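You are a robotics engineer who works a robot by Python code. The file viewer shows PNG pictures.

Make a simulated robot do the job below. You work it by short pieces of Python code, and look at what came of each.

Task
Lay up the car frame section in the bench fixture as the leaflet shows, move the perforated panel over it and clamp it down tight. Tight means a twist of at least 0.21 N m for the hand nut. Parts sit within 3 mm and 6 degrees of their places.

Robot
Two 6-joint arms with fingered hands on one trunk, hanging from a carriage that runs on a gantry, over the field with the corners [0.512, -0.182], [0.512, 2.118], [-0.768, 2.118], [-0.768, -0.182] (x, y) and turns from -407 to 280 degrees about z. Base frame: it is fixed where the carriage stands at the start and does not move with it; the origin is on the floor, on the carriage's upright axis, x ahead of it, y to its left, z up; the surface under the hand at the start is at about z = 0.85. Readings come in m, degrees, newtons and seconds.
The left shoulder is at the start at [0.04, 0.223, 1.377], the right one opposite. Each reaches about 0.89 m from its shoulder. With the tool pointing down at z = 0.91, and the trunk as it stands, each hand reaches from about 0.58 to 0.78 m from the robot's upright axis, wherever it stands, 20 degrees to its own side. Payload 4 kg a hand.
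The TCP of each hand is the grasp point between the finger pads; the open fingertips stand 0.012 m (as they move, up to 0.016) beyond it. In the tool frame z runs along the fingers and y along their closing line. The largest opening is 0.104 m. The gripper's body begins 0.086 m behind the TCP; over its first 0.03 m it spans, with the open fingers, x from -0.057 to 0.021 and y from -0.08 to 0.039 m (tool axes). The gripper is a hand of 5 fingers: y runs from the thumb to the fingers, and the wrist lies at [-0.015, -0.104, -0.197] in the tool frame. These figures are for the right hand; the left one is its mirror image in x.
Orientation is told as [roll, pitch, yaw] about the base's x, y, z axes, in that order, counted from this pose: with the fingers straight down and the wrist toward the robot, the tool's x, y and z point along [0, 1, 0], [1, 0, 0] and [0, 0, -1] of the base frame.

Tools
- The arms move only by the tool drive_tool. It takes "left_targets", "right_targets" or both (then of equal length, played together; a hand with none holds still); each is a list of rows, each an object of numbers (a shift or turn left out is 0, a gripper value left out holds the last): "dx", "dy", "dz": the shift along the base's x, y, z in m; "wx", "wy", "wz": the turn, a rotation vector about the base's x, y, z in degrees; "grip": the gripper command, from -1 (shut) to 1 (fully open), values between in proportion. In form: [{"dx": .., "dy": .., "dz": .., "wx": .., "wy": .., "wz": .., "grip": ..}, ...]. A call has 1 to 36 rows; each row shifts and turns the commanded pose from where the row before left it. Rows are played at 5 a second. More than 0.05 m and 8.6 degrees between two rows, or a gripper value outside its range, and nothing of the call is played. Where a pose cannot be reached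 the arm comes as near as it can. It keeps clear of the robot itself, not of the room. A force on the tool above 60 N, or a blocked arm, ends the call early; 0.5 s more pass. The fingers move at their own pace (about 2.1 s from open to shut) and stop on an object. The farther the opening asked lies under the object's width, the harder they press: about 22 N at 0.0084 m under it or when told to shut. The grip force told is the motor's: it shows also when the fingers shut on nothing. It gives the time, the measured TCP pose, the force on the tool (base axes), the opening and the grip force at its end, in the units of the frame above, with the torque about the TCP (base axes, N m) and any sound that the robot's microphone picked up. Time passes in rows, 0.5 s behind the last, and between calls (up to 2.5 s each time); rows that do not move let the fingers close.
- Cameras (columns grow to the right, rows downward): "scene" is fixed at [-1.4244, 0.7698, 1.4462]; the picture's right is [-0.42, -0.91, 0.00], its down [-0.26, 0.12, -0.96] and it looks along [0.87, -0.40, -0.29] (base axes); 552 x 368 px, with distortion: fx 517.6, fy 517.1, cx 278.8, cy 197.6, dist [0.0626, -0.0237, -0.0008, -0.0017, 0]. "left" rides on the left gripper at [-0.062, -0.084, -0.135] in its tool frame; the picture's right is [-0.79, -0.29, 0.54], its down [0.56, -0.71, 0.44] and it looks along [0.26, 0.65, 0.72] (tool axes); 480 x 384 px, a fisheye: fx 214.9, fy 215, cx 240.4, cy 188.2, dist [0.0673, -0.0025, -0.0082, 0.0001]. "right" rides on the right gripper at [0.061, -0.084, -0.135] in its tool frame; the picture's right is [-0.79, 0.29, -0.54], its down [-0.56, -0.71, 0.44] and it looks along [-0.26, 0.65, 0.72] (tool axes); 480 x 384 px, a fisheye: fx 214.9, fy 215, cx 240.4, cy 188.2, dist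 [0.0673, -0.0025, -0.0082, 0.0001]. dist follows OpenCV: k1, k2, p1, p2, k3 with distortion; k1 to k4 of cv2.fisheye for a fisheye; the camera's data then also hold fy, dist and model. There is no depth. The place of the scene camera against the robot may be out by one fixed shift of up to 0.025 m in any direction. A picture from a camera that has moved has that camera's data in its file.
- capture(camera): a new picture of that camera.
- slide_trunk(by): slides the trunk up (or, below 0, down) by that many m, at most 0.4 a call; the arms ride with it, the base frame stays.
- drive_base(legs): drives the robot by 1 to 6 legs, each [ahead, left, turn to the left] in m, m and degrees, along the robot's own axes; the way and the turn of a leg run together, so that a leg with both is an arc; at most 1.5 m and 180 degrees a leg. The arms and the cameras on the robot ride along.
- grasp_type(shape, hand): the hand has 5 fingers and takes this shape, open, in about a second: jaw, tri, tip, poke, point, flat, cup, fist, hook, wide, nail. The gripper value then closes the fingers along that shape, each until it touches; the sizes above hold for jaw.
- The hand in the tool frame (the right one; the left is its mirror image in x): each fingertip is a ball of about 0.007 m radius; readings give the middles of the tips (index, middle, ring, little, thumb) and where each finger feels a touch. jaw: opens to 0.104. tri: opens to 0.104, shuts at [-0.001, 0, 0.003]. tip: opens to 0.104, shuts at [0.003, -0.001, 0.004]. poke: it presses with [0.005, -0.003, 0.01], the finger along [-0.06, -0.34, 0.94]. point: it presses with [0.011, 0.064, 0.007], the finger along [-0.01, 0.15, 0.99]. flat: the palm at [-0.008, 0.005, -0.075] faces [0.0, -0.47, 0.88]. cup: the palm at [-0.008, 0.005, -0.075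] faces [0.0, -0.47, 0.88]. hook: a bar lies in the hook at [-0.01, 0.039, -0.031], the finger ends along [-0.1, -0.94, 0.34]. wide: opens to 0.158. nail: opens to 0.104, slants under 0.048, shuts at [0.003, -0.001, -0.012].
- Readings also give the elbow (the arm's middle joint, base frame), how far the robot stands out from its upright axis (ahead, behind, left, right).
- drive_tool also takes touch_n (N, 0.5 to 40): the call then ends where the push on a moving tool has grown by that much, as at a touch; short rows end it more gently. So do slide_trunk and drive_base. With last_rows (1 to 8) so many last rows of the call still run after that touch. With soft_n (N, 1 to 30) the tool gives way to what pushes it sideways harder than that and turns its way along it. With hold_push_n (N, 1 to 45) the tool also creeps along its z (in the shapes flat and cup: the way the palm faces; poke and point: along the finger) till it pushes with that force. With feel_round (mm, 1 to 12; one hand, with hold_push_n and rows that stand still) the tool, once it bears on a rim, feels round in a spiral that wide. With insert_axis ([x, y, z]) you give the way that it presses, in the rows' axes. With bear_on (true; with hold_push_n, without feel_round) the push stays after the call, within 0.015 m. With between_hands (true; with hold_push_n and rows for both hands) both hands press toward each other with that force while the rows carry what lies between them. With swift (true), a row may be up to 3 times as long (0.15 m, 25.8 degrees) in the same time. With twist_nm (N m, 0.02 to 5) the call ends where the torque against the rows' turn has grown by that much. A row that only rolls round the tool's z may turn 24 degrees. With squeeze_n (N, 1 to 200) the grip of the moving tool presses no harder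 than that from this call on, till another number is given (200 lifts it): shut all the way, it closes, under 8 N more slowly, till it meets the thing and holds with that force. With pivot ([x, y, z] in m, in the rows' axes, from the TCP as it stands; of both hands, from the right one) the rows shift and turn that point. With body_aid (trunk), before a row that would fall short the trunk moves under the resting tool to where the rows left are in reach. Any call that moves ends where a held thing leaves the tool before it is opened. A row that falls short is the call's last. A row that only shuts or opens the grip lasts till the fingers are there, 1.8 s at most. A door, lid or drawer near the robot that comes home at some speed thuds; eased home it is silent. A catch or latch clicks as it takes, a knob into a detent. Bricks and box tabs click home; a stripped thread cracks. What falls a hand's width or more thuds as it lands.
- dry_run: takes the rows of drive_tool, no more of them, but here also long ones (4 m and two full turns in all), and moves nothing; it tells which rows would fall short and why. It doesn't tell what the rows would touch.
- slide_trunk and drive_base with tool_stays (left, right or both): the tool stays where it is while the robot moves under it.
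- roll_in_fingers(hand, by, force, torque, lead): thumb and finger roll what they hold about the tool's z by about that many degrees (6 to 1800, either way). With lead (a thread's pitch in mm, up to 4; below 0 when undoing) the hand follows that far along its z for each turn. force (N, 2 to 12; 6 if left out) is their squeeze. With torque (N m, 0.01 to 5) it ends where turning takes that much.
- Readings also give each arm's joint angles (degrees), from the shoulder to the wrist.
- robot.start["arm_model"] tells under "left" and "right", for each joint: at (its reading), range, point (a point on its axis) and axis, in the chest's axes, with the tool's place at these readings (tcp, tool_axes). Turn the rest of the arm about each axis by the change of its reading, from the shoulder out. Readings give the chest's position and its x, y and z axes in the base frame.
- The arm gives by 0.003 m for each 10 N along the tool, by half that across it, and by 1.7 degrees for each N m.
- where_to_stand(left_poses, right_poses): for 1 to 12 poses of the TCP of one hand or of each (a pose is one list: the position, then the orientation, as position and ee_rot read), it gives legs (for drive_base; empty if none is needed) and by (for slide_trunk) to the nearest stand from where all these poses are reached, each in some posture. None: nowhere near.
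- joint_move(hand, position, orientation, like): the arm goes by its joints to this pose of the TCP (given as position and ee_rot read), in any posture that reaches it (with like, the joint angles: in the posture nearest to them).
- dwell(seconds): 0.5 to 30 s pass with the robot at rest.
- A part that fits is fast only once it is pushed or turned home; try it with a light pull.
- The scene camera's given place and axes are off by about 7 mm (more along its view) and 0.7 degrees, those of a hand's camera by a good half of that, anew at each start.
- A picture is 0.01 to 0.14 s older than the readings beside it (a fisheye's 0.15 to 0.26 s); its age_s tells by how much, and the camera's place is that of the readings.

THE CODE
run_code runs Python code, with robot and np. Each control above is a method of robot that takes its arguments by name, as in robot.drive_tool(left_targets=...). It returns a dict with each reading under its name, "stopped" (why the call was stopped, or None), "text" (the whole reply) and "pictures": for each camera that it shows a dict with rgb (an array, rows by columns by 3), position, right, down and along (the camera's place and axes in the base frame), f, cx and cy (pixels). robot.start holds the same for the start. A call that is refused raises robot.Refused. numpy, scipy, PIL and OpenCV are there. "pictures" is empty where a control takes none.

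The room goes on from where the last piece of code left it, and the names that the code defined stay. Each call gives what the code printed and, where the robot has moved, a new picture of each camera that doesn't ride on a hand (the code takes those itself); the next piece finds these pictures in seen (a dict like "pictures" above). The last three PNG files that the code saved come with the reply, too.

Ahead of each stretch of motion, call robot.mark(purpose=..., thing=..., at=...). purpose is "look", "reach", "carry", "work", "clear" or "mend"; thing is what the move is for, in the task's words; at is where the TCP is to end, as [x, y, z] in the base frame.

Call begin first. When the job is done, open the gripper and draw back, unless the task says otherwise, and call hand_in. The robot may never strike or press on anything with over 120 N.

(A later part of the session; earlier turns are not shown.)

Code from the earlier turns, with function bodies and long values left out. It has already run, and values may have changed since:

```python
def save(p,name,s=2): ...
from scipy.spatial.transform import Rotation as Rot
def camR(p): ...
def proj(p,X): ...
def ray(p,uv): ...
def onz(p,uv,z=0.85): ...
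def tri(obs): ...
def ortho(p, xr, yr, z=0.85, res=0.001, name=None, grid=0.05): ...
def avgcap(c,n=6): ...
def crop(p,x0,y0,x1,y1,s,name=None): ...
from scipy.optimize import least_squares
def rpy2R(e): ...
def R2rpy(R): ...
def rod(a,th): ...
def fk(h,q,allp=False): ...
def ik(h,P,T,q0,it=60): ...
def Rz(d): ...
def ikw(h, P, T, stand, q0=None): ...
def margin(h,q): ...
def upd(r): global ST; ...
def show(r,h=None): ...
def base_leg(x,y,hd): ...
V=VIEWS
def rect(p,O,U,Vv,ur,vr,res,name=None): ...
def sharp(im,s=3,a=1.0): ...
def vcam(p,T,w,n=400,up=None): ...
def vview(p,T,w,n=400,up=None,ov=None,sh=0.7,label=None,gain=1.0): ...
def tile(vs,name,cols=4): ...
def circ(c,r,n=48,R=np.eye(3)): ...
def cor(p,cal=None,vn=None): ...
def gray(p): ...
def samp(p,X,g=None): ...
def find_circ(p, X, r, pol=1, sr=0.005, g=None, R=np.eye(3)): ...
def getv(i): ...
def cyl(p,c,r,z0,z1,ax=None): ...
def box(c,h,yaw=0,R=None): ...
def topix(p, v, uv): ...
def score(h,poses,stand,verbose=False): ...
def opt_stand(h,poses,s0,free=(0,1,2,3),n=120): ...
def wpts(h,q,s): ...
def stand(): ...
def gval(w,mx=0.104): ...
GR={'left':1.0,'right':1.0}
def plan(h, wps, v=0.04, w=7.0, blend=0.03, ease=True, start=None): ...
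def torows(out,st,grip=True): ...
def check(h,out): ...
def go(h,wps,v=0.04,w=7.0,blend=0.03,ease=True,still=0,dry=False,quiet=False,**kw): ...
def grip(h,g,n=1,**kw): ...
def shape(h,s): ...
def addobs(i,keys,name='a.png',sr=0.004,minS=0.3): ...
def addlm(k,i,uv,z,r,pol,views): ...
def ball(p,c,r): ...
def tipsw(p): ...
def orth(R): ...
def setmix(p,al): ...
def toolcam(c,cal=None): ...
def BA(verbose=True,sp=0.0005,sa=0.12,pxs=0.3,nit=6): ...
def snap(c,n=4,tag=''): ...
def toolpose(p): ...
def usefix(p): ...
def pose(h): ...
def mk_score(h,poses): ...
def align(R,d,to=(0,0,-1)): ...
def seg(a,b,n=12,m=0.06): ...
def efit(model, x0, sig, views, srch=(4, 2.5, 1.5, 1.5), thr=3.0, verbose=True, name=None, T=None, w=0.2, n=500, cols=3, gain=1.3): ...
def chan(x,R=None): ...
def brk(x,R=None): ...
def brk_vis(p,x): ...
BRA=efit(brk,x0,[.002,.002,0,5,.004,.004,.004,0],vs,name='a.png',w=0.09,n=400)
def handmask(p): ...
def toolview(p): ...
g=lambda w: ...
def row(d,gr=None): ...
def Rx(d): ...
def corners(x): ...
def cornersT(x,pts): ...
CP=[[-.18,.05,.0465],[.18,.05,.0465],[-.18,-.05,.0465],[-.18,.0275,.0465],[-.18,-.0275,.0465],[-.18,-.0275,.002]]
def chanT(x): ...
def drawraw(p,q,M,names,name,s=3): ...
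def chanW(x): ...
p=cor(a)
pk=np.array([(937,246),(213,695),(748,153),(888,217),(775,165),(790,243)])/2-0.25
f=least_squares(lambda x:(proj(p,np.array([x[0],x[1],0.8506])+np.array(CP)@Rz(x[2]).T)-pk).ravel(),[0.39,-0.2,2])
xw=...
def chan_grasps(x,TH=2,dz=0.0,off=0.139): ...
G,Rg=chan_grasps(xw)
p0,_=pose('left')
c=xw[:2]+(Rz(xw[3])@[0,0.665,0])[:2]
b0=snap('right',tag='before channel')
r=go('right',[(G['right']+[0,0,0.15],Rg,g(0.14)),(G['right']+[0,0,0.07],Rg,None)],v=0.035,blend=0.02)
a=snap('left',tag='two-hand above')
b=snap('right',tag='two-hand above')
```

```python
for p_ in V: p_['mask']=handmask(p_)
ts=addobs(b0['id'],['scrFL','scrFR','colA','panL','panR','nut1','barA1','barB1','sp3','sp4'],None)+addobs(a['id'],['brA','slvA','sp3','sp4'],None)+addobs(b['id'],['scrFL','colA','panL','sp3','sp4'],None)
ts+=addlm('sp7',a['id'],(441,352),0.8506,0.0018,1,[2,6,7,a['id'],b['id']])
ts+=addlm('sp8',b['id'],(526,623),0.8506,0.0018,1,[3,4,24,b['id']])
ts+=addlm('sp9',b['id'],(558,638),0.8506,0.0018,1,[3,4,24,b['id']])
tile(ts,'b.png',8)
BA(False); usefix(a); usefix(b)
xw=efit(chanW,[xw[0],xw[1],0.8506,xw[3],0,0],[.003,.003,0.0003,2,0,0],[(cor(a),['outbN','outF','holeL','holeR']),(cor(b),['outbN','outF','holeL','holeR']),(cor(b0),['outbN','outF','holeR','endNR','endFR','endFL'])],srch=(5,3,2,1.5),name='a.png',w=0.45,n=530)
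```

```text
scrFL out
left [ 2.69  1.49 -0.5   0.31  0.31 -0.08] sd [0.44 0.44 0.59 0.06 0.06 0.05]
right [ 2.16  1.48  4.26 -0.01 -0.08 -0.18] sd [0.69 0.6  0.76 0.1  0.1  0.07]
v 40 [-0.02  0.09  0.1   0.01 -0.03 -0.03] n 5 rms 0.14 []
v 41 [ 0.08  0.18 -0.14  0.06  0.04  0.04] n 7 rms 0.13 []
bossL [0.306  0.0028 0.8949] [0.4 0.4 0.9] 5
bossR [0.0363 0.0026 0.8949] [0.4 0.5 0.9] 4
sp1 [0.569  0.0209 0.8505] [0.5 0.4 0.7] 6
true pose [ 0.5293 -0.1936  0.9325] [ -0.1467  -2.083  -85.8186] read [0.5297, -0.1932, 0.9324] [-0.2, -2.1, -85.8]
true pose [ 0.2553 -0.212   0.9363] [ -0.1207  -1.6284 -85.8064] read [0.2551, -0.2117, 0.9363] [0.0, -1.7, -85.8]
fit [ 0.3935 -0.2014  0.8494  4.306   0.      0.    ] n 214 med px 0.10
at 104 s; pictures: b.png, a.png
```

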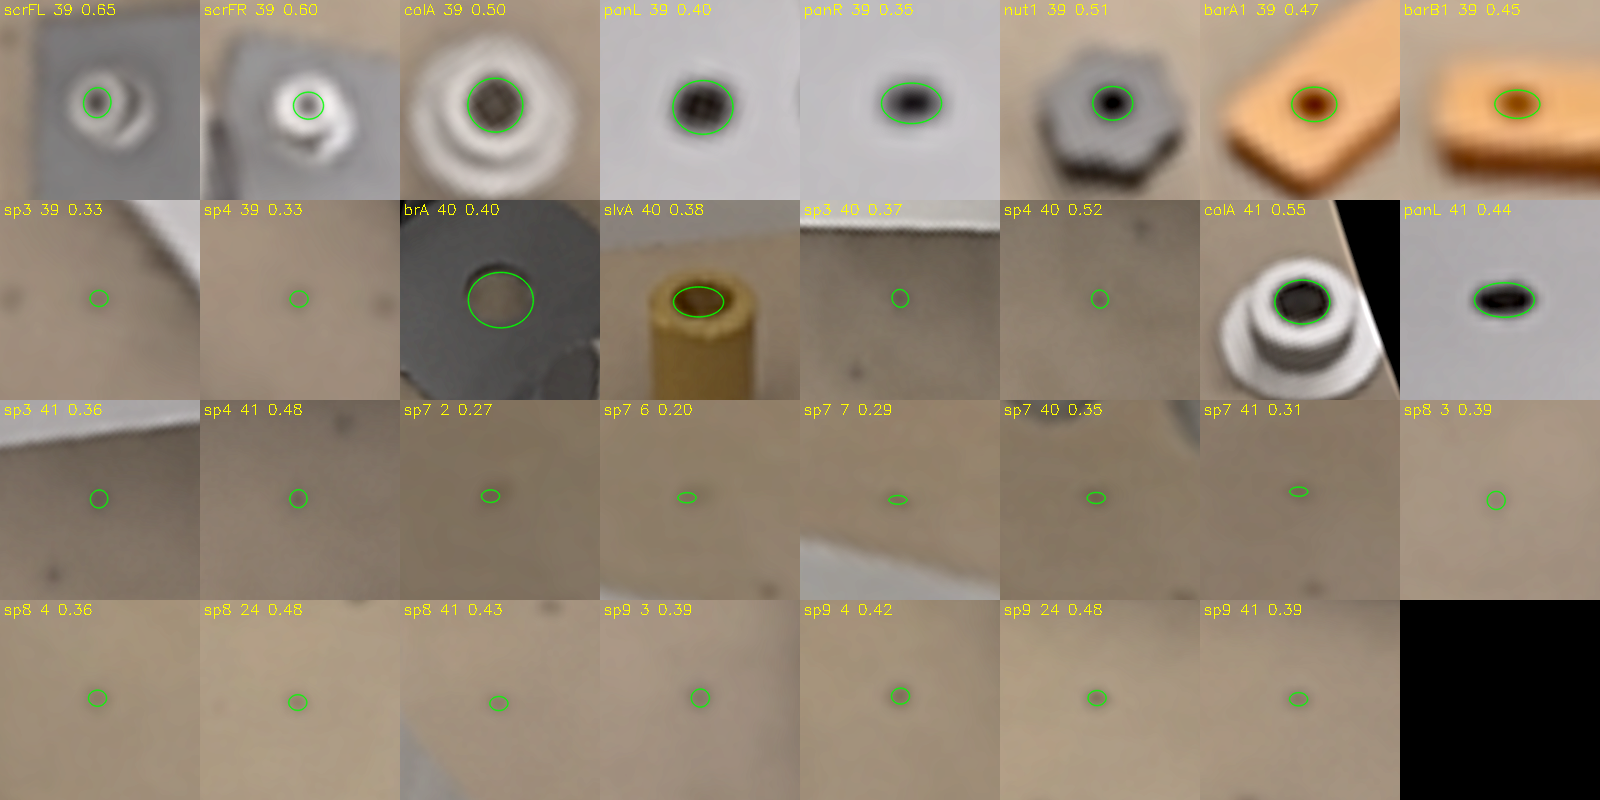

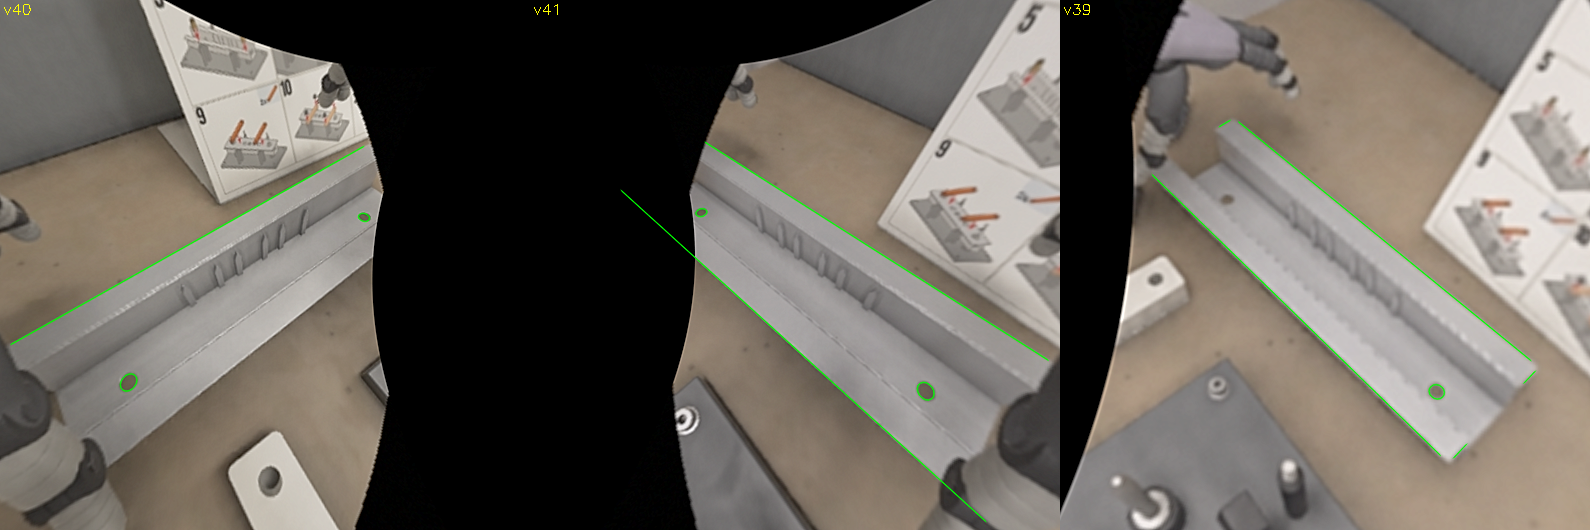

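```python
def go2(T,n,grips=None,still=0,prof=None,**kw):
    # T: hand -> (pos,R) ; straight, n rows
    args={}
    wt=np.ones(n) if prof is None else np.array(prof,float); u=np.cumsum(wt)/wt.sum()
    for h,(p,R) in T.items():
        p0,R0=pose(h); rv=Rot.from_matrix(R@R0.T).as_rotvec()
        out=[(p0+s*(np.array(p)-p0),Rot.from_rotvec(rv*s).as_matrix()@R0,GR[h] if grips is None else GR[h]+s*(grips-GR[h])) for s in u]
        assert check(h,out)
        args[h+'_targets']=torows(out,(p0,R0),grips is not None)+[dict(dx=0)]*still
    r=upd(robot.drive_tool(**args,**kw)); show(r)
    if grips is not None:
        for h in T: GR[h]=grips
    return r
G,Rg=chan_grasps([xw[0],xw[1],0.8498,xw[3]]); print(G)
r=go2({h:(G[h],Rg) for h in G},14,touch_n=4)
print(r['left_fingertips'],r['right_fingertips'])
if r['stopped'] is None:
    r=upd(robot.drive_tool(left_targets=[dict(grip=-1)]+[dict(dx=0)]*3,right_targets=[dict(grip=-1)]+[dict(dx=0)]*3,squeeze_n=200)); GR['left']=GR['right']=-1; show(r); print(r['left_fingertips'],r['right_fingertips'])
a=snap('left',tag='two-hand grip'); b=snap('right',tag='two-hand grip'); save(a,'l.png'); save(b,'r.png')
```

```text
{'left': array([ 0.5321, -0.191 ,  0.8651]), 'right': array([ 0.2549, -0.2119,  0.8651])}
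check: rows 14 margin 8 err 0.0000 maxx 0.57 elbow z 1.11 wrist 46 [ 32. -13.   0.  52. -19. -46.  12.]
check: rows 14 margin 8 err 0.0000 maxx 0.26 elbow z 1.11 wrist 46 [ 32. -14.   0.  52. -19. -46.  12.]
stopped: stopped in row 14 (right hand): the force on the tool changed by as much as was asked; the commanded pose now lies on the row's line, as far along as the tool got; time_s: 107.4; robot x, y, heading: [0.3436, 0.4585, -86.0]; chest position: [0.3436, 0.4614, 1.3771]; left_position: [0.5331, -0.1901, 0.8698]; left_ee_rot: [-0.2, -2.1, -85.8]; left_force: [-0.4, 2.0, 0.3]; left_wrist_torque: [0.04, 0.0, -0.03]; left_finger_gap: 0.1398; left_grip_force: 0.1; left_joint angles: [31.6, -13.5, 0.0, 53.8, -18.0, -47.5, 10.7]; right_position: [0.2541, -0.2125, 0.8732]; right_ee_rot: [0.0, -2.2, -85.5]; right_force: [0.3, 1.8, -0.5]; right_wrist_torque: [-0.02, 0.01, -0.05]; right_finger_gap: 0.14; right_grip_force: 0.0; right_joint angles: [32.0, -13.6, 0.0, 53.1, -18.2, -47.2, 10.6]
  + left_touch [None, None, None, None, [-0.0036, -0.0481, -0.0265]]
  + right_touch [None, None, None, None, [0.0024, -0.0493, -0.0261]]
  + left joints allow a turn about the tool's z of [60.0, -60.0]
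  + right joints allow a turn about the tool's z of [60.0, -60.0]
  + stopped in row 14 (right hand) the force on the tool changed by as much as was asked; the commanded pose now lies on the row's line, as far along as the tool got
[[-0.013, 0.0766, -0.0091], [0.0103, 0.077, -0.0082], [0.0332, 0.0771, -0.0104], [0.0587, 0.0698, -0.0292], [0.0001, -0.0774, -0.0096]] [[0.0122, 0.0756, -0.008], [-0.0106, 0.0763, -0.0076], [-0.0328, 0.0774, -0.0114], [-0.0577, 0.0709, -0.0319], [-0.0001, -0.079, -0.0097]]
at 107 s; pictures: scene, l.png, r.png
```

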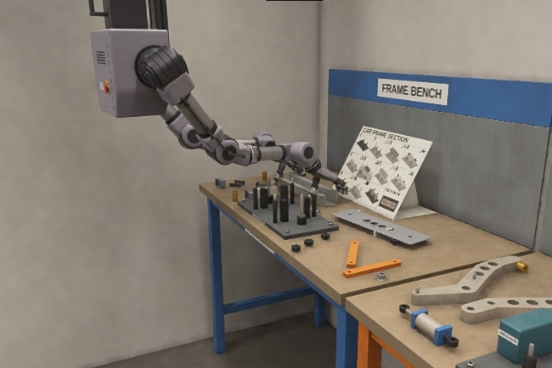

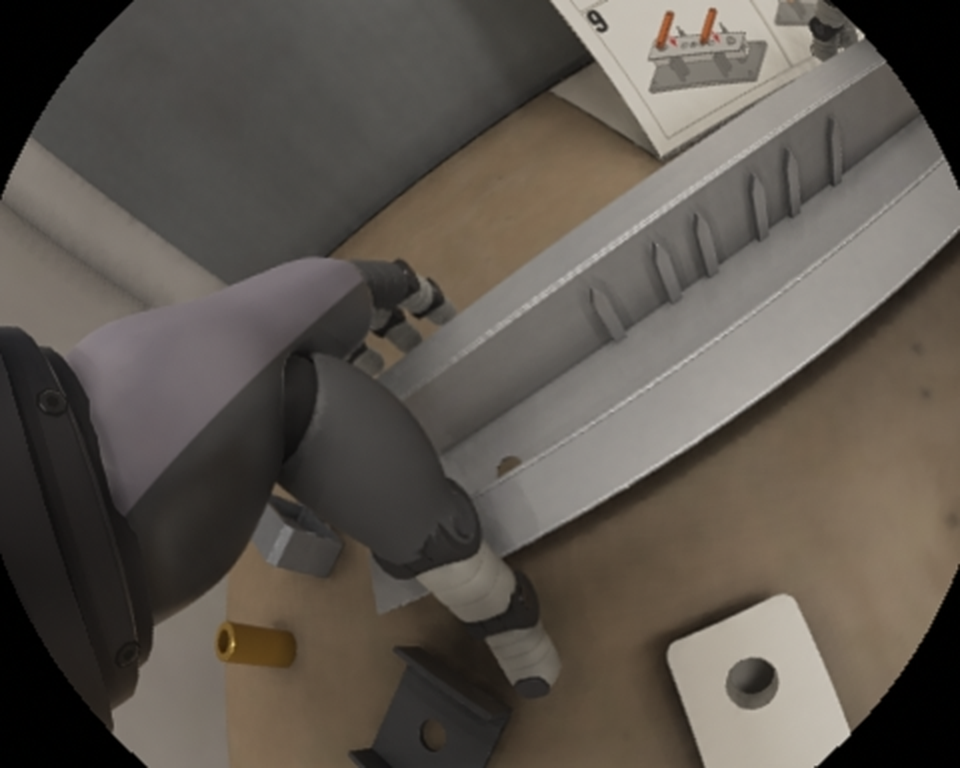

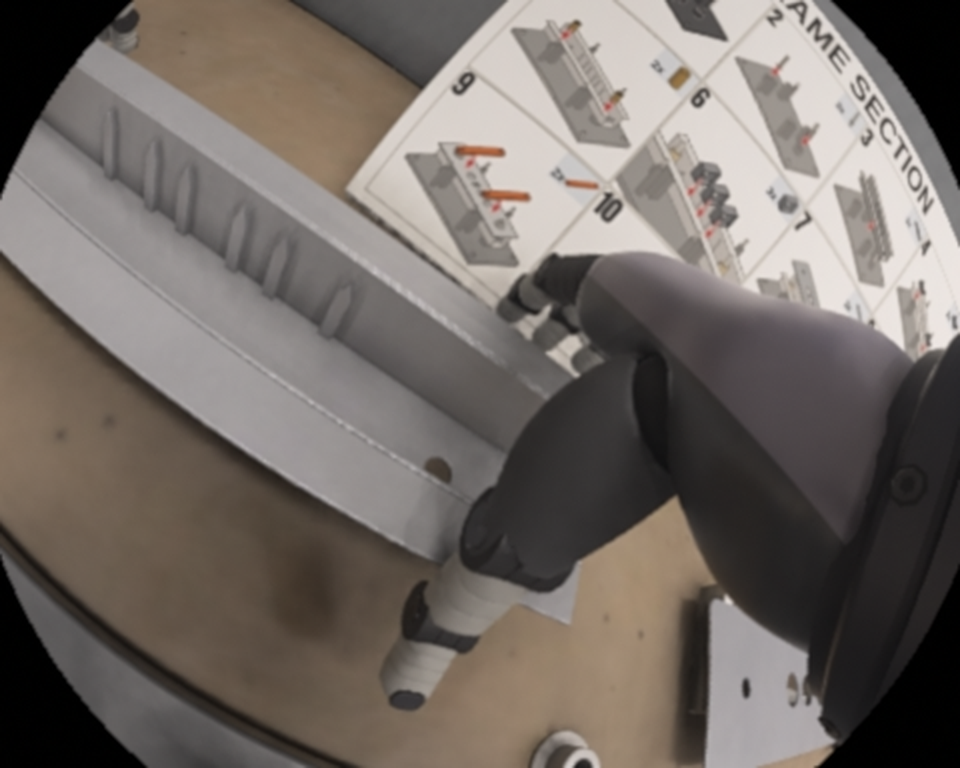

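```python
r=upd(robot.drive_tool(left_targets=[dict(grip=-1)]+[dict(dx=0)]*3,right_targets=[dict(grip=-1,dz=-0.002)]+[dict(dx=0)]*3,squeeze_n=200)); GR['left']=GR['right']=-1; show(r); print(r['left_fingertips'],r['right_fingertips'])
ok=all(r[h+'_touch'][4] is not None and r[h+'_touch'][1] is not None for h in('left','right'))
robot.mark(purpose='carry',thing='hat channel',at=[0.31,0.003,0.922])
if ok:
    rows=[dict(dz=0.003)]+[dict(dz=0.005)]*4+[dict(dz=0.003)]+[dict(dx=0)]*3
    r=upd(robot.drive_tool(left_targets=rows,right_targets=rows)); show(r); print(r['left_fingertips'],r['right_fingertips'])
a=snap('left',tag='two-hand lift'); b=snap('right',tag='two-hand lift'); save(a,'l.png'); save(b,'r.png')
```

```text
stopped: None; time_s: 108.8; robot x, y, heading: [0.3436, 0.4585, -86.0]; chest position: [0.3437, 0.4612, 1.3772]; left_position: [0.5332, -0.1906, 0.8703]; left_ee_rot: [-0.2, -2.2, -85.8]; left_force: [0.1, 0.1, 1.8]; left_wrist_torque: [-0.03, -0.04, 0.01]; left_finger_gap: 0.1236; left_grip_force: 0.0; left_joint angles: [31.6, -13.5, 0.0, 53.8, -18.0, -47.5, 10.8]; right_position: [0.2542, -0.2125, 0.8695]; right_ee_rot: [0.1, -2.2, -85.5]; right_force: [-0.6, 1.1, 1.4]; right_wrist_torque: [0.07, -0.01, 0.0]; right_finger_gap: 0.1267; right_grip_force: 0.0; right_joint angles: [32.0, -13.5, 0.0, 52.7, -18.2, -46.9, 10.8]
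  + left_mean force [-0.07, 0.48, 0.57]
  + left_touch [[-0.012, 0.0508, -0.0224], None, None, None, [-0.0028, -0.0488, -0.0262]]
  + right_mean force [0.21, 2.45, 2.56]
  + right_touch [[0.0124, 0.0498, -0.0241], None, None, None, [0.0031, -0.0489, -0.0276]]
  + left joints allow a turn about the tool's z of [60.0, -60.0]
  + right joints allow a turn about the tool's z of [60.0, -60.0]
[[-0.0117, 0.0661, -0.0008], [0.01, 0.0572, 0.0041], [0.0312, 0.0569, -0.0004], [0.0534, 0.0504, -0.0167], [0.0001, -0.0774, -0.0096]] [[0.012, 0.0643, 0.0012], [-0.0101, 0.0591, 0.0039], [-0.0309, 0.0567, 0.0005], [-0.0547, 0.0552, -0.0174], [0.0004, -0.0803, -0.0114]]
at 109 s; pictures: scene, l.png, r.png
```

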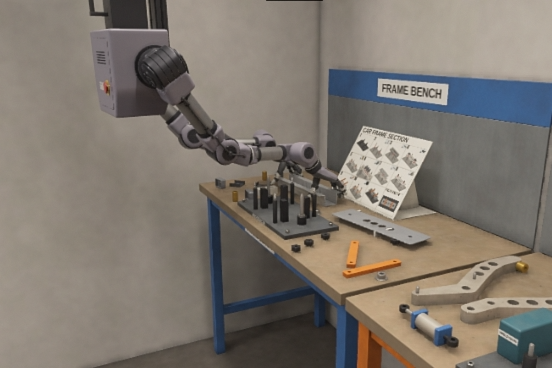

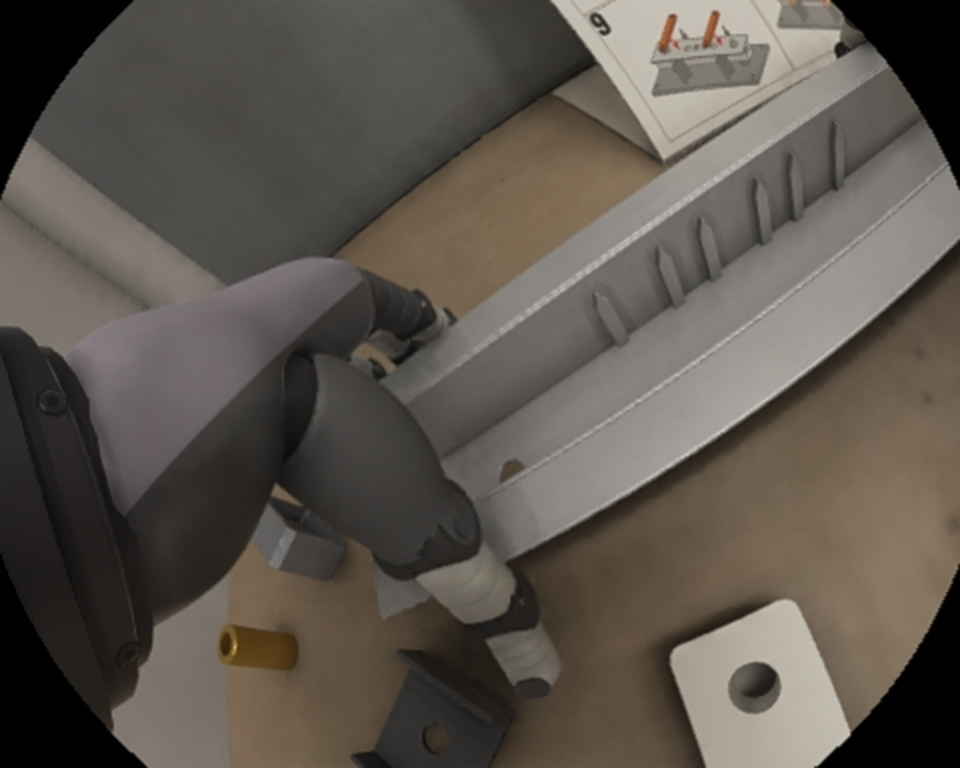

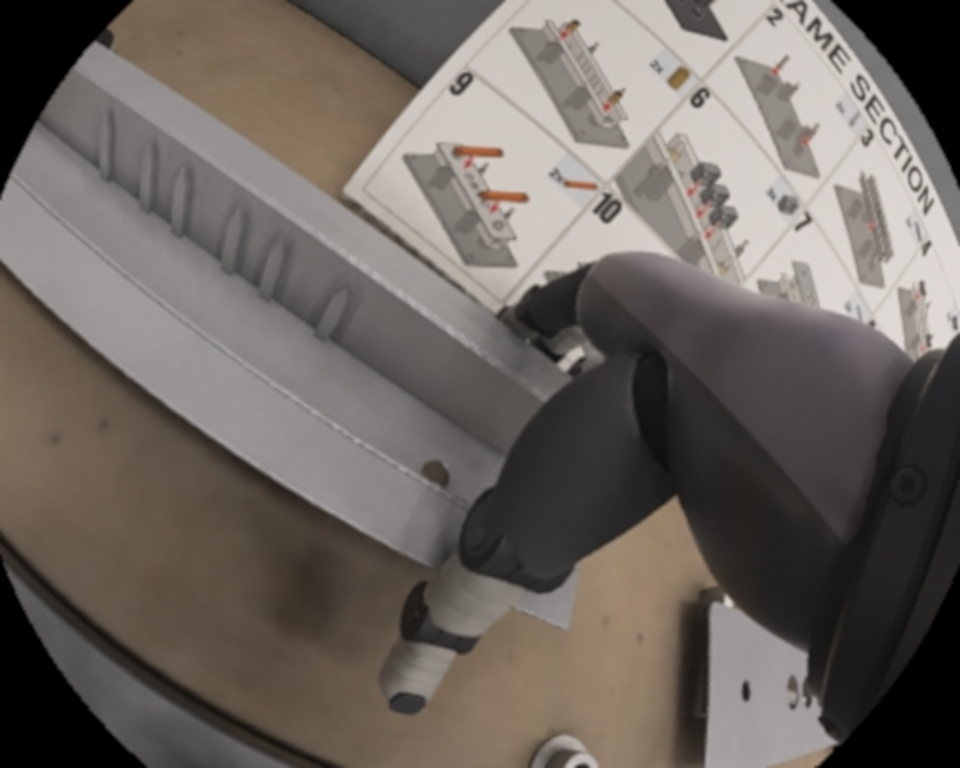

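```python
r=upd(robot.dwell(seconds=0.5)); show(r); print(r['left_fingertips'],r['right_fingertips'])
a=snap('left',tag='two-hand grip'); b=snap('right',tag='two-hand grip'); save(a,'l.png'); save(b,'r.png')
```

```text
stopped: None; time_s: 109.3; robot x, y, heading: [0.3436, 0.4586, -86.0]; chest position: [0.3437, 0.4612, 1.3772]; left_position: [0.5332, -0.1906, 0.8701]; left_ee_rot: [-0.2, -2.1, -85.9]; left_force: [0.8, 0.0, 0.4]; left_wrist_torque: [0.02, 0.01, -0.03]; left_finger_gap: 0.1219; left_grip_force: 0.1; left_joint angles: [31.6, -13.5, 0.0, 53.8, -18.0, -47.5, 10.7]; right_position: [0.2543, -0.2127, 0.8694]; right_ee_rot: [0.0, -2.2, -85.5]; right_force: [-0.7, 0.4, 1.0]; right_wrist_torque: [0.02, 0.01, 0.0]; right_finger_gap: 0.1221; right_grip_force: 0.1; right_joint angles: [32.1, -13.5, 0.0, 52.6, -18.2, -46.9, 10.8]
  + left_mean force [-0.49, 0.3, 0.66]
  + left_touch [None, None, [0.0322, 0.0509, -0.0239], None, [-0.0025, -0.0495, -0.0255]]
  + right_mean force [0.86, 0.28, 2.0]
  + right_touch [[0.0125, 0.0502, -0.0241], None, None, None, [0.003, -0.0502, -0.028]]
[[-0.012, 0.0647, -0.0006], [0.0104, 0.0493, 0.004], [0.0304, 0.0561, 0.0005], [0.0523, 0.0434, -0.0135], [0.0001, -0.0774, -0.0096]] [[0.012, 0.0643, 0.0012], [-0.0104, 0.0505, 0.0031], [-0.0308, 0.0563, -0.0001], [-0.0531, 0.0487, -0.0148], [-0.0003, -0.0803, -0.0121]]
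at 109 s; pictures: scene, l.png, r.png
```

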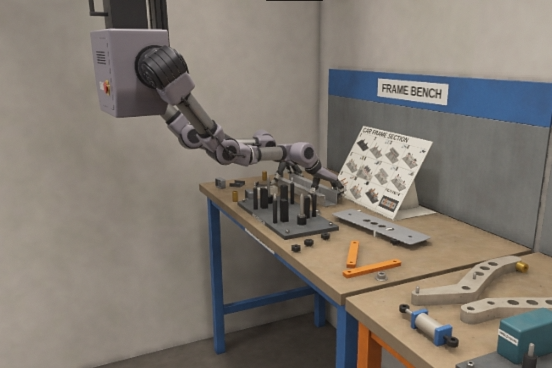

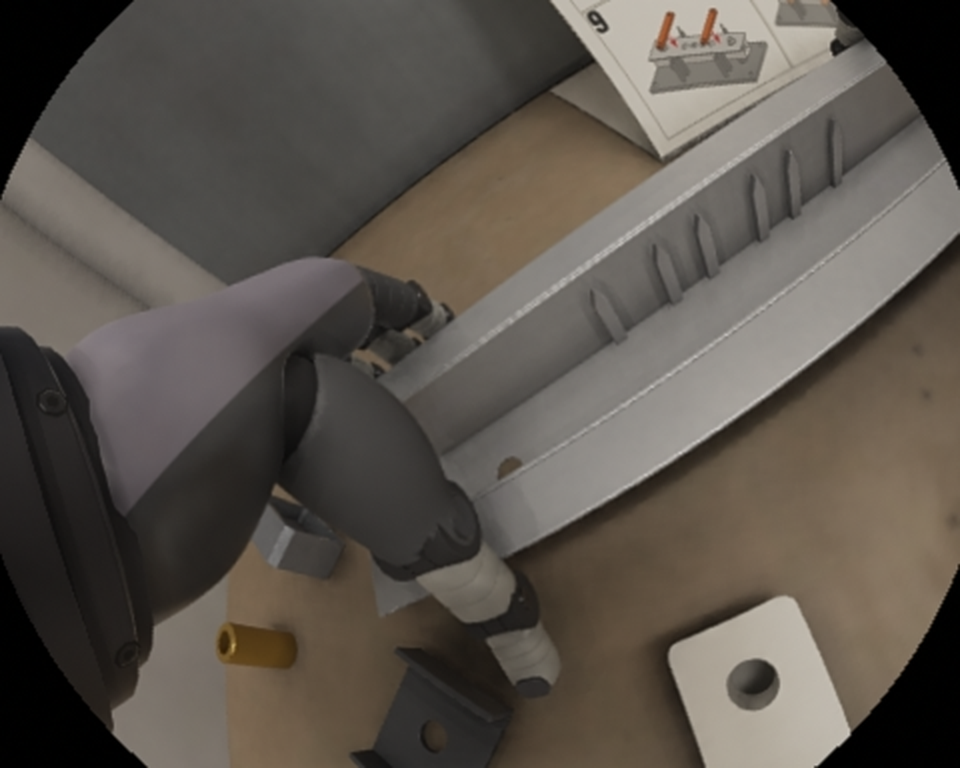

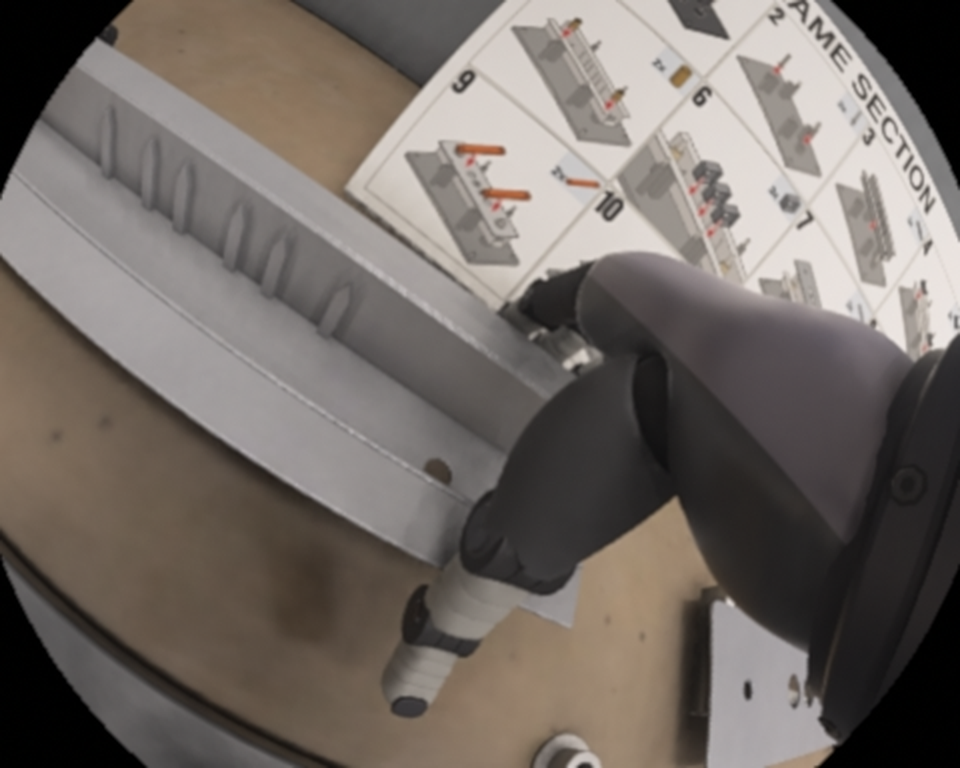

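```python
rows=[dict(dz=0.002,dy=0.001)]*2+[dict(dx=0)]*7
r=upd(robot.drive_tool(left_targets=rows,right_targets=rows)); show(r); print(r['left_fingertips'],r['right_fingertips'])
a=snap('left',tag='two-hand grip'); b=snap('right',tag='two-hand grip'); save(a,'l.png'); save(b,'r.png')
```

```text
stopped: None; time_s: 111.6; robot x, y, heading: [0.3436, 0.4586, -86.0]; chest position: [0.3448, 0.4598, 1.3765]; left_position: [0.5327, -0.1926, 0.8803]; left_ee_rot: [-0.3, -1.9, -85.8]; left_force: [0.3, -1.5, 7.1]; left_wrist_torque: [0.23, 0.11, -0.05]; left_finger_gap: 0.0903; left_grip_force: 21.5; left_joint angles: [31.5, -13.6, 0.0, 55.5, -17.5, -49.2, 10.0]; right_position: [0.2543, -0.2132, 0.8792]; right_ee_rot: [0.1, -1.6, -85.6]; right_force: [0.4, 0.1, 8.6]; right_wrist_torque: [0.52, -0.01, 0.02]; right_finger_gap: 0.0886; right_grip_force: 21.6; right_joint angles: [32.3, -13.7, 0.0, 54.1, -17.8, -49.1, 10.2]
  + left_mean force [0.26, -1.26, 6.0]
  + left_touch [[-0.0114, 0.046, -0.0191], [0.0103, 0.0463, -0.0171], [0.0314, 0.0464, -0.0187], None, [-0.0002, -0.0539, -0.016]]
  + right_mean force [-0.1, -0.17, 7.05]
  + right_touch [[0.0112, 0.0455, -0.0196], [-0.0105, 0.045, -0.017], [-0.0309, 0.045, -0.0193], None, [0.0008, -0.0553, -0.0168]]
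  + left joints allow a turn about the tool's z of [60.0, -60.0]
  + right joints allow a turn about the tool's z of [60.0, -60.0]
[[-0.0098, 0.05, 0.0029], [0.0097, 0.0375, 0.0044], [0.0297, 0.0437, 0.0002], [0.0504, 0.0374, -0.0121], [0.0003, -0.0599, 0.0007]] [[0.0094, 0.0488, 0.0034], [-0.0108, 0.0348, 0.0051], [-0.0295, 0.0433, 0.0006], [-0.05, 0.0338, -0.0117], [0.0002, -0.062, -0.0005]]
at 112 s; pictures: scene, l.png, r.png
```

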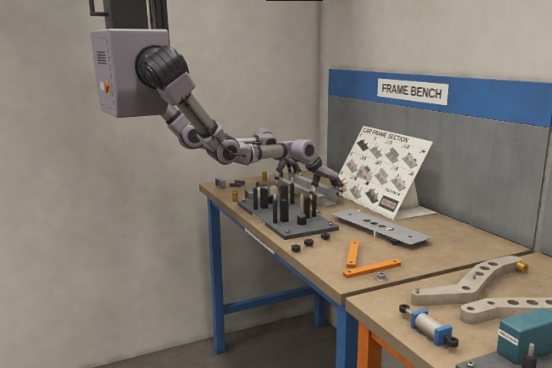

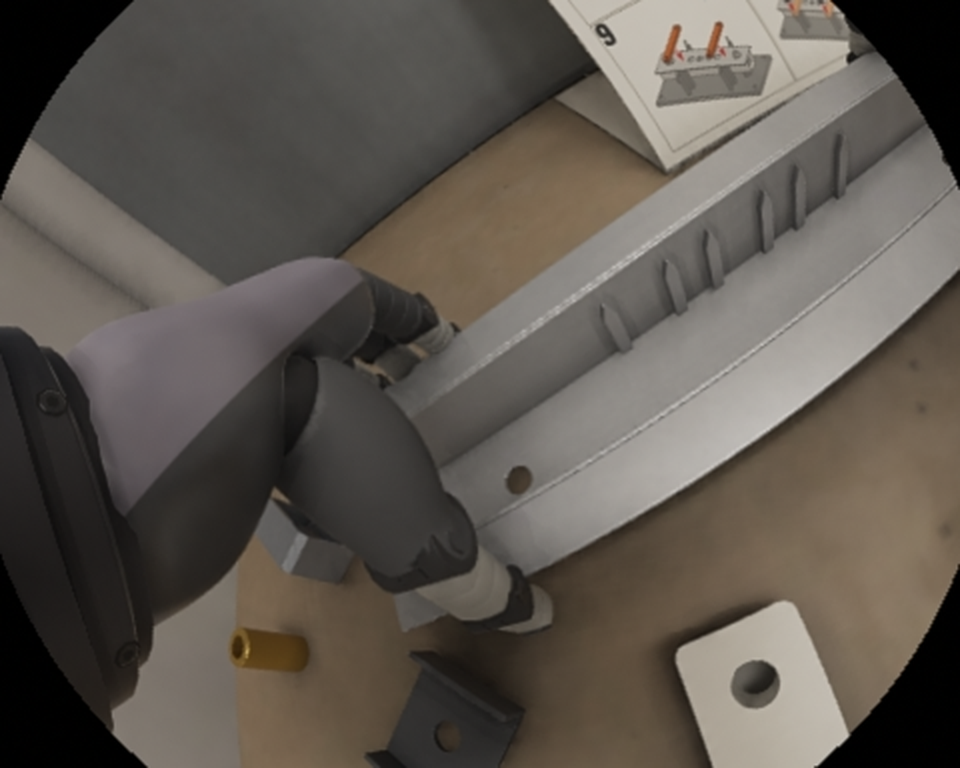

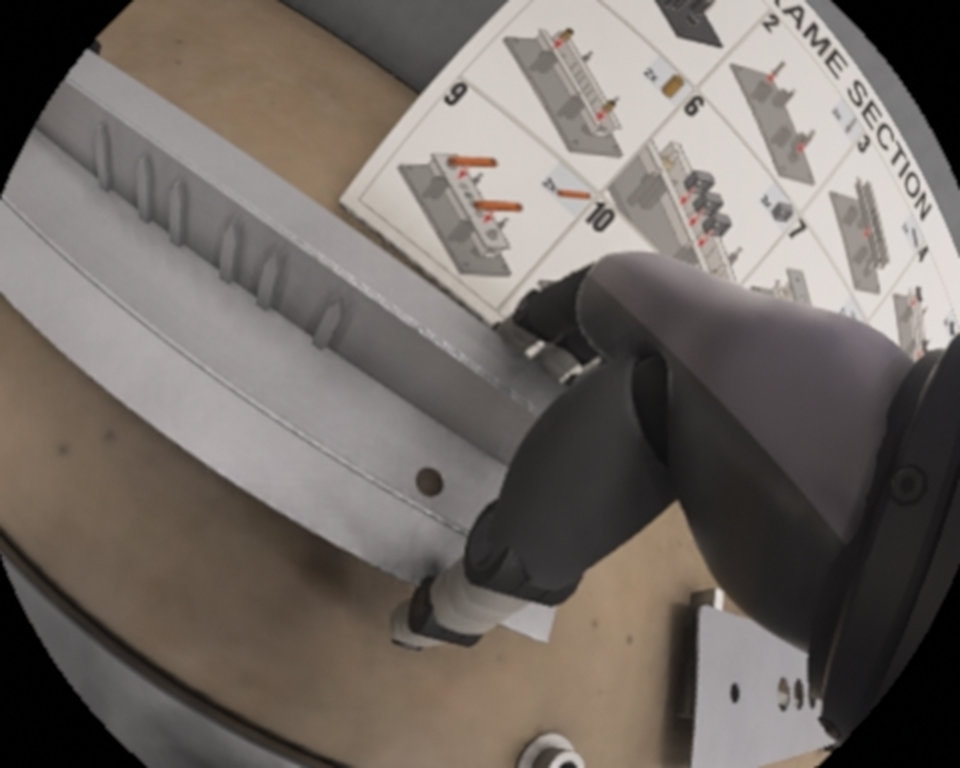

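```python
rows=[dict(dz=0.003)]+[dict(dz=0.006)]*4+[dict(dz=0.004)]+[dict(dx=0)]*4
r=upd(robot.drive_tool(left_targets=rows,right_targets=rows)); show(r); print(r['left_fingertips'],r['right_fingertips'])
a=snap('left',tag='two-hand lift'); b=snap('right',tag='two-hand lift'); save(a,'l.png'); save(b,'r.png')
```

```text
stopped: stopped in row 8 (left hand): the held thing left the tool; the commanded pose is now the measured one; time_s: 113.7; robot x, y, heading: [0.3436, 0.4585, -86.0]; chest position: [0.3449, 0.46, 1.3766]; left_position: [0.5324, -0.1911, 0.9067]; left_ee_rot: [-0.1, -2.0, -85.8]; left_force: [0.6, -1.9, 2.6]; left_wrist_torque: [0.12, 0.0, -0.06]; left_finger_gap: 0.0124; left_grip_force: 21.9; left_joint angles: [31.2, -14.4, 0.0, 61.2, -17.4, -54.6, 8.3]; right_position: [0.2551, -0.2123, 0.9078]; right_ee_rot: [-0.1, -2.2, -85.3]; right_force: [0.7, -2.3, 2.2]; right_wrist_torque: [0.03, 0.02, 0.08]; right_finger_gap: 0.0117; right_grip_force: 21.8; right_joint angles: [31.5, -14.5, 0.0, 60.4, -17.6, -54.0, 8.2]
  + left_mean force [-0.03, -1.95, -0.31]
  + left_touch [[-0.0078, 0.0134, -0.0121], [0.0102, -0.0028, 0.0063], None, [0.0417, 0.0112, -0.0127], [-0.002, -0.0074, -0.0019]]
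  + right_mean force [-0.12, -1.96, 0.41]
  + right_touch [[0.0073, 0.0113, -0.0129], [-0.0101, -0.0038, 0.0062], None, [-0.0399, 0.0089, -0.0124], [0.0008, -0.0084, -0.0014]]
  + left joints allow a turn about the tool's z of [70.0, -10.0]
  + right joints allow a turn about the tool's z of [10.0, -70.0]
  + stopped in row 8 (left hand) the held thing left the tool; the commanded pose is now the measured one
[[-0.0059, 0.0071, 0.002], [0.01, 0.0007, 0.0044], [0.0295, 0.0308, 0.0001], [0.0458, 0.0126, -0.0105], [-0.0002, -0.0132, 0.0008]] [[0.0054, 0.0059, 0.0012], [-0.0098, 0.0011, 0.0048], [-0.0286, 0.0295, 0.0001], [-0.0443, 0.01, -0.0122], [0.0008, -0.0139, -0.0001]]
at 114 s; pictures: scene, l.png, r.png
```

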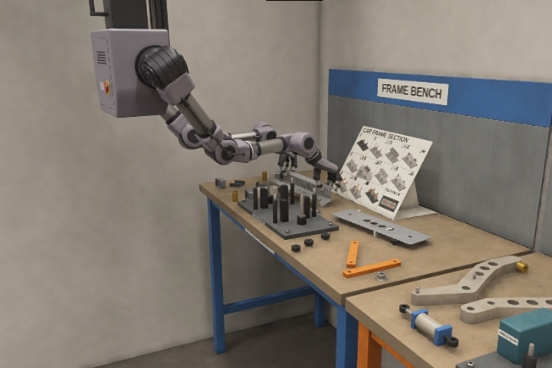

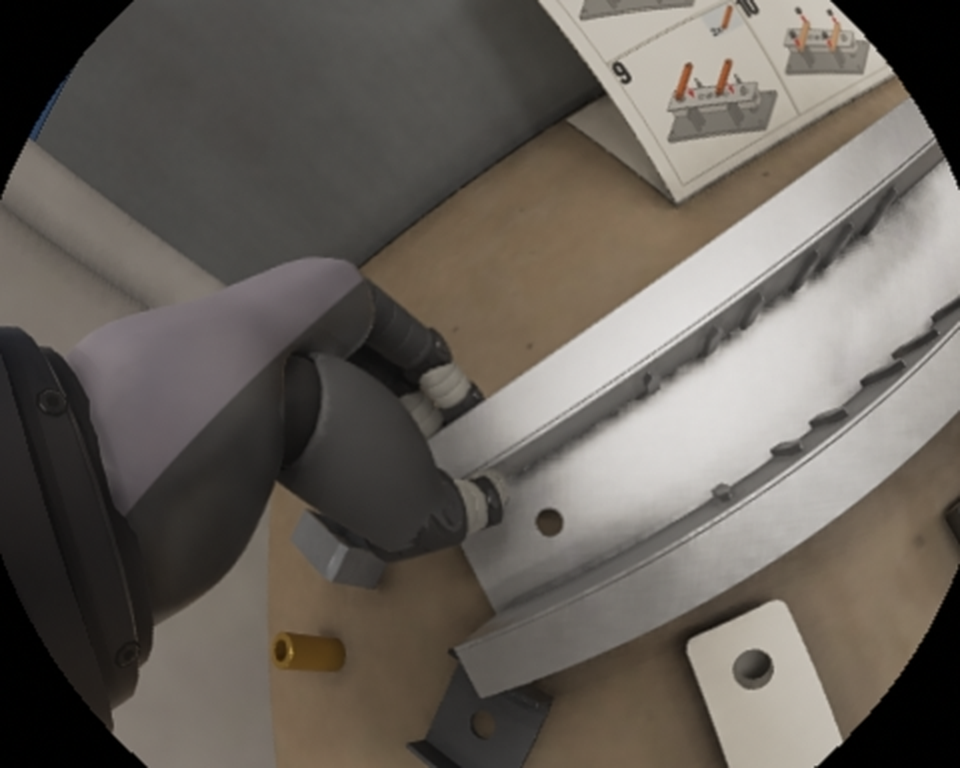

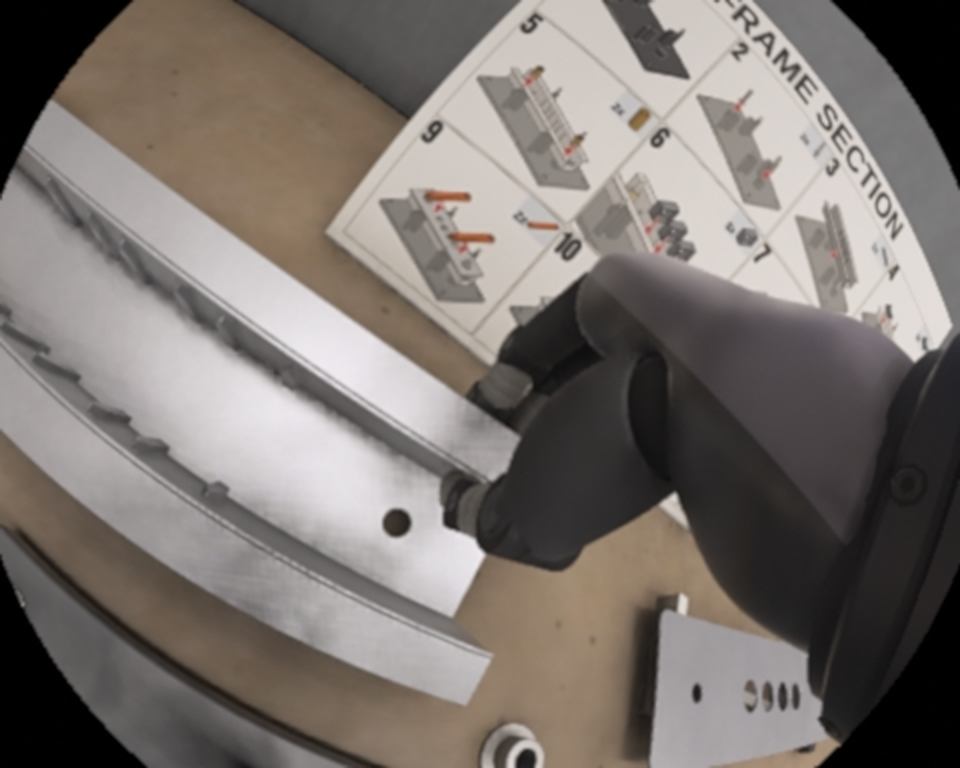

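```python
ts=addobs(a['id'],['slvA','sp7'],None)+addobs(b['id'],['colA','panL','sp8','sp9'],None); BA(False); usefix(a); usefix(b)
pa,pb=cor(a),cor(b)
def PW(x,pts): return np.array(x[:3])+np.array(pts)@(Rz(x[3])@Rot.from_euler('xy',[x[4],x[5]],degrees=True).as_matrix()).T
def rs(x): return np.r_[(proj(pa,PW(x,[[.135,0,.002],[.18,.05,.0463],[.18,.0275,.0463]]))-(np.array([(549,522),(482,697),(455,651)])/2-.25)).ravel(),(proj(pb,PW(x,[[-.135,0,.002],[-.18,.05,.0463],[-.18,.0275,.0463]]))-(np.array([(396,522),(466,705),(492,657)])/2-.25)).ravel()]
f=least_squares(rs,[0.39,-0.2,0.865,4,-30,0]); print(f.x,f.fun.round(1))
xw=efit(chanW,f.x,[.003]*3+[2]*3,[(pa,['outN','outF','holeL','endNL']),(pb,['outN','outF','holeR','endNR'])],srch=(3,2,1.5))
print(PW(xw,[[0,.05,.0465],[0.18,.05,.0465],[0,-.0275,.0465],[0,-.05,.0465],[0,.03,0],[0.18,.03,0]]))
M=brk(BRA); tile([vview(pa,BRA[:3],0.14,600,ov=list(M.values()),gain=1.5),vview(pa,[0.47,-0.08,0.88],0.14,600,ov=[circ([0.4706,-0.0873,0.881],0.006)],gain=1.3)],'a.png',2)
print(tipsw(a),tipsw(b))
```

```text
colA out
left [ 2.62  1.48 -0.64  0.31  0.3  -0.08] sd [0.43 0.43 0.57 0.06 0.06 0.05]
right [ 2.03  1.72  4.17  0.03 -0.09 -0.15] sd [0.67 0.57 0.72 0.1  0.1  0.07]
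v 50 [-0.13 -0.55 -0.04 -0.01  0.01 -0.08] n 1 rms 0.29 []
v 51 [ 0.18  0.14 -0.46  0.   -0.11 -0.01] n 3 rms 0.23 []
bossL [0.306  0.0028 0.8951] [0.3 0.4 0.9] 5
bossR [0.0364 0.0026 0.8951] [0.4 0.5 0.9] 4
sp1 [0.5689 0.0211 0.8507] [0.5 0.4 0.7] 6
true pose [ 0.532  -0.1912  0.9069] [ -0.0728  -1.9141 -85.8801] read [0.5324, -0.1911, 0.9067] [-0.1, -2.0, -85.8]
true pose [ 0.2553 -0.213   0.9069] [ -0.0967  -2.0934 -85.3351] read [0.2551, -0.2123, 0.9078] [-0.1, -2.2, -85.3]
[  0.3931  -0.1841   0.8604   4.2883 -22.1374   0.4822] [-0.   0.3 -0.   0.7  0.1 -0.8  0.7  0.1 -0.8  0.6  0.3 -0.8]
fit [  0.393   -0.184    0.8603   4.2381 -21.2743   0.3493] n 114 med px 0.19
[[ 0.3885 -0.1207  0.8855]
 [ 0.568  -0.1074  0.8844]
 [ 0.394  -0.1927  0.9136]
 [ 0.3956 -0.2136  0.9217]
 [ 0.3909 -0.1561  0.8494]
 [ 0.5704 -0.1428  0.8483]]
[[ 0.5269 -0.1992  0.9049]
 [ 0.5423 -0.1918  0.9023]
 [ 0.5639 -0.2202  0.9076]
 [ 0.5789 -0.2006  0.9175]
 [ 0.5311 -0.1785  0.9054]] [[ 0.2612 -0.2176  0.9064]
 [ 0.2456 -0.2142  0.9026]
 [ 0.2292 -0.2439  0.9084]
 [ 0.2119 -0.2253  0.9199]
 [ 0.2549 -0.1982  0.9069]]
at 114 s; pictures: a.png
```

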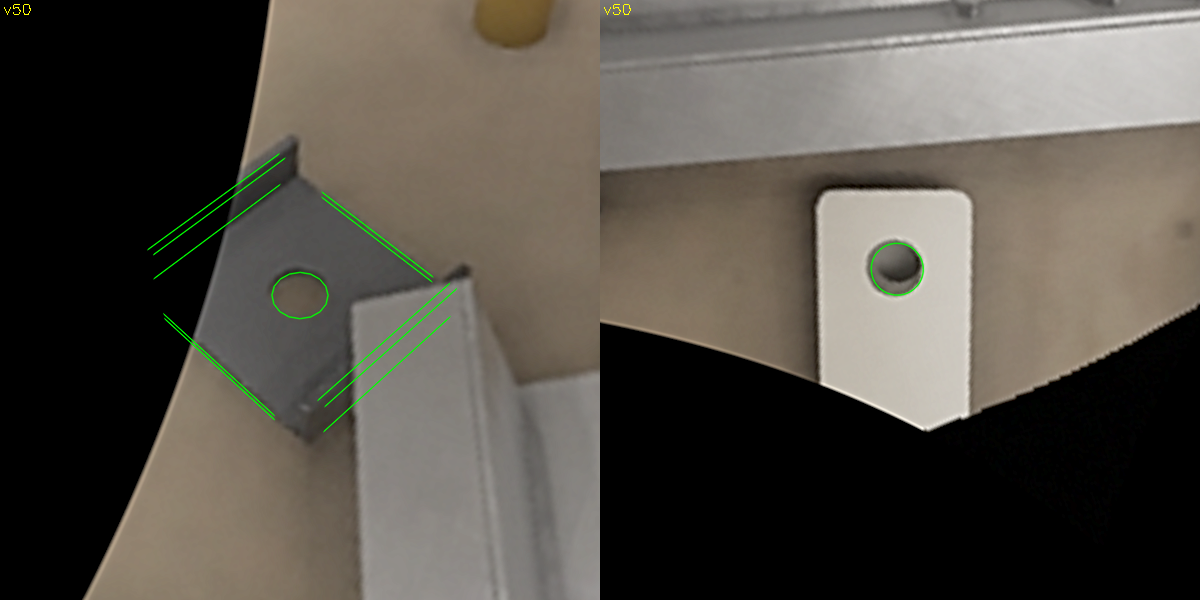

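```python
robot.mark(purpose='mend',thing='hat channel',at=[0.535,-0.231,0.89])
ey=Rz(4.2)@np.array([0,1.,0]); ex=Rz(4.2)@np.array([1.,0,0])
def row(d,gr=None,w=None):
    r=dict(dx=float(d[0]),dy=float(d[1]),dz=float(d[2]))
    if gr is not None: r['grip']=float(gr)
    if w is not None: r.update(wx=float(w[0]),wy=float(w[1]),wz=float(w[2]))
    return r
rows=[row([0,0,0],g(0.020))]
for dy,dz in[(-0.003,-0.002),(-0.004,-0.003),(-0.004,-0.003),(-0.004,-0.0035),(-0.004,-0.0035),(-0.004,-0.004)]: rows.append(row(ey*dy+[0,0,dz],None,-ex*5/6))
rows+=[row(ey*-0.005)]*4+[dict(dx=0)]
r=upd(robot.drive_tool(left_targets=rows,right_targets=rows)); show(r); GR['left']=GR['right']=g(0.02)
a=snap('left',tag='two-hand down'); b=snap('right',tag='two-hand down'); save(a,'l.png'); save(b,'r.png')
```

```text
stopped: None; time_s: 117.4; robot x, y, heading: [0.3436, 0.4586, -86.0]; chest position: [0.3434, 0.4622, 1.3767]; left_position: [0.5357, -0.2317, 0.8862]; left_ee_rot: [-0.1, -6.6, -85.9]; left_force: [-1.5, 1.9, -0.9]; left_wrist_torque: [0.12, 0.01, -0.04]; left_finger_gap: 0.015; left_grip_force: 0.1; left_joint angles: [38.0, -12.5, 0.0, 43.7, -19.5, -39.6, 14.0]; right_position: [0.2573, -0.254, 0.8847]; right_ee_rot: [0.1, -6.8, -85.3]; right_force: [-0.1, 0.7, -0.6]; right_wrist_torque: [0.14, -0.01, 0.0]; right_finger_gap: 0.0139; right_grip_force: 0.1; right_joint angles: [38.4, -12.6, 0.0, 42.6, -19.7, -38.8, 14.2]
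  + left_touch [[-0.0077, 0.0166, -0.0094], [0.0101, 0.0157, -0.0098], None, [0.0417, 0.0165, -0.0112], [-0.0003, -0.0082, 0.0011]]
  + right_touch [[0.0078, 0.015, -0.0101], [-0.0099, 0.0156, -0.0109], None, None, [0.0006, -0.0078, 0.0013]]
  + left joints allow a turn about the tool's z of [50.0, -40.0]
  + right joints allow a turn about the tool's z of [40.0, -50.0]
at 118 s; pictures: scene, l.png, r.png
```

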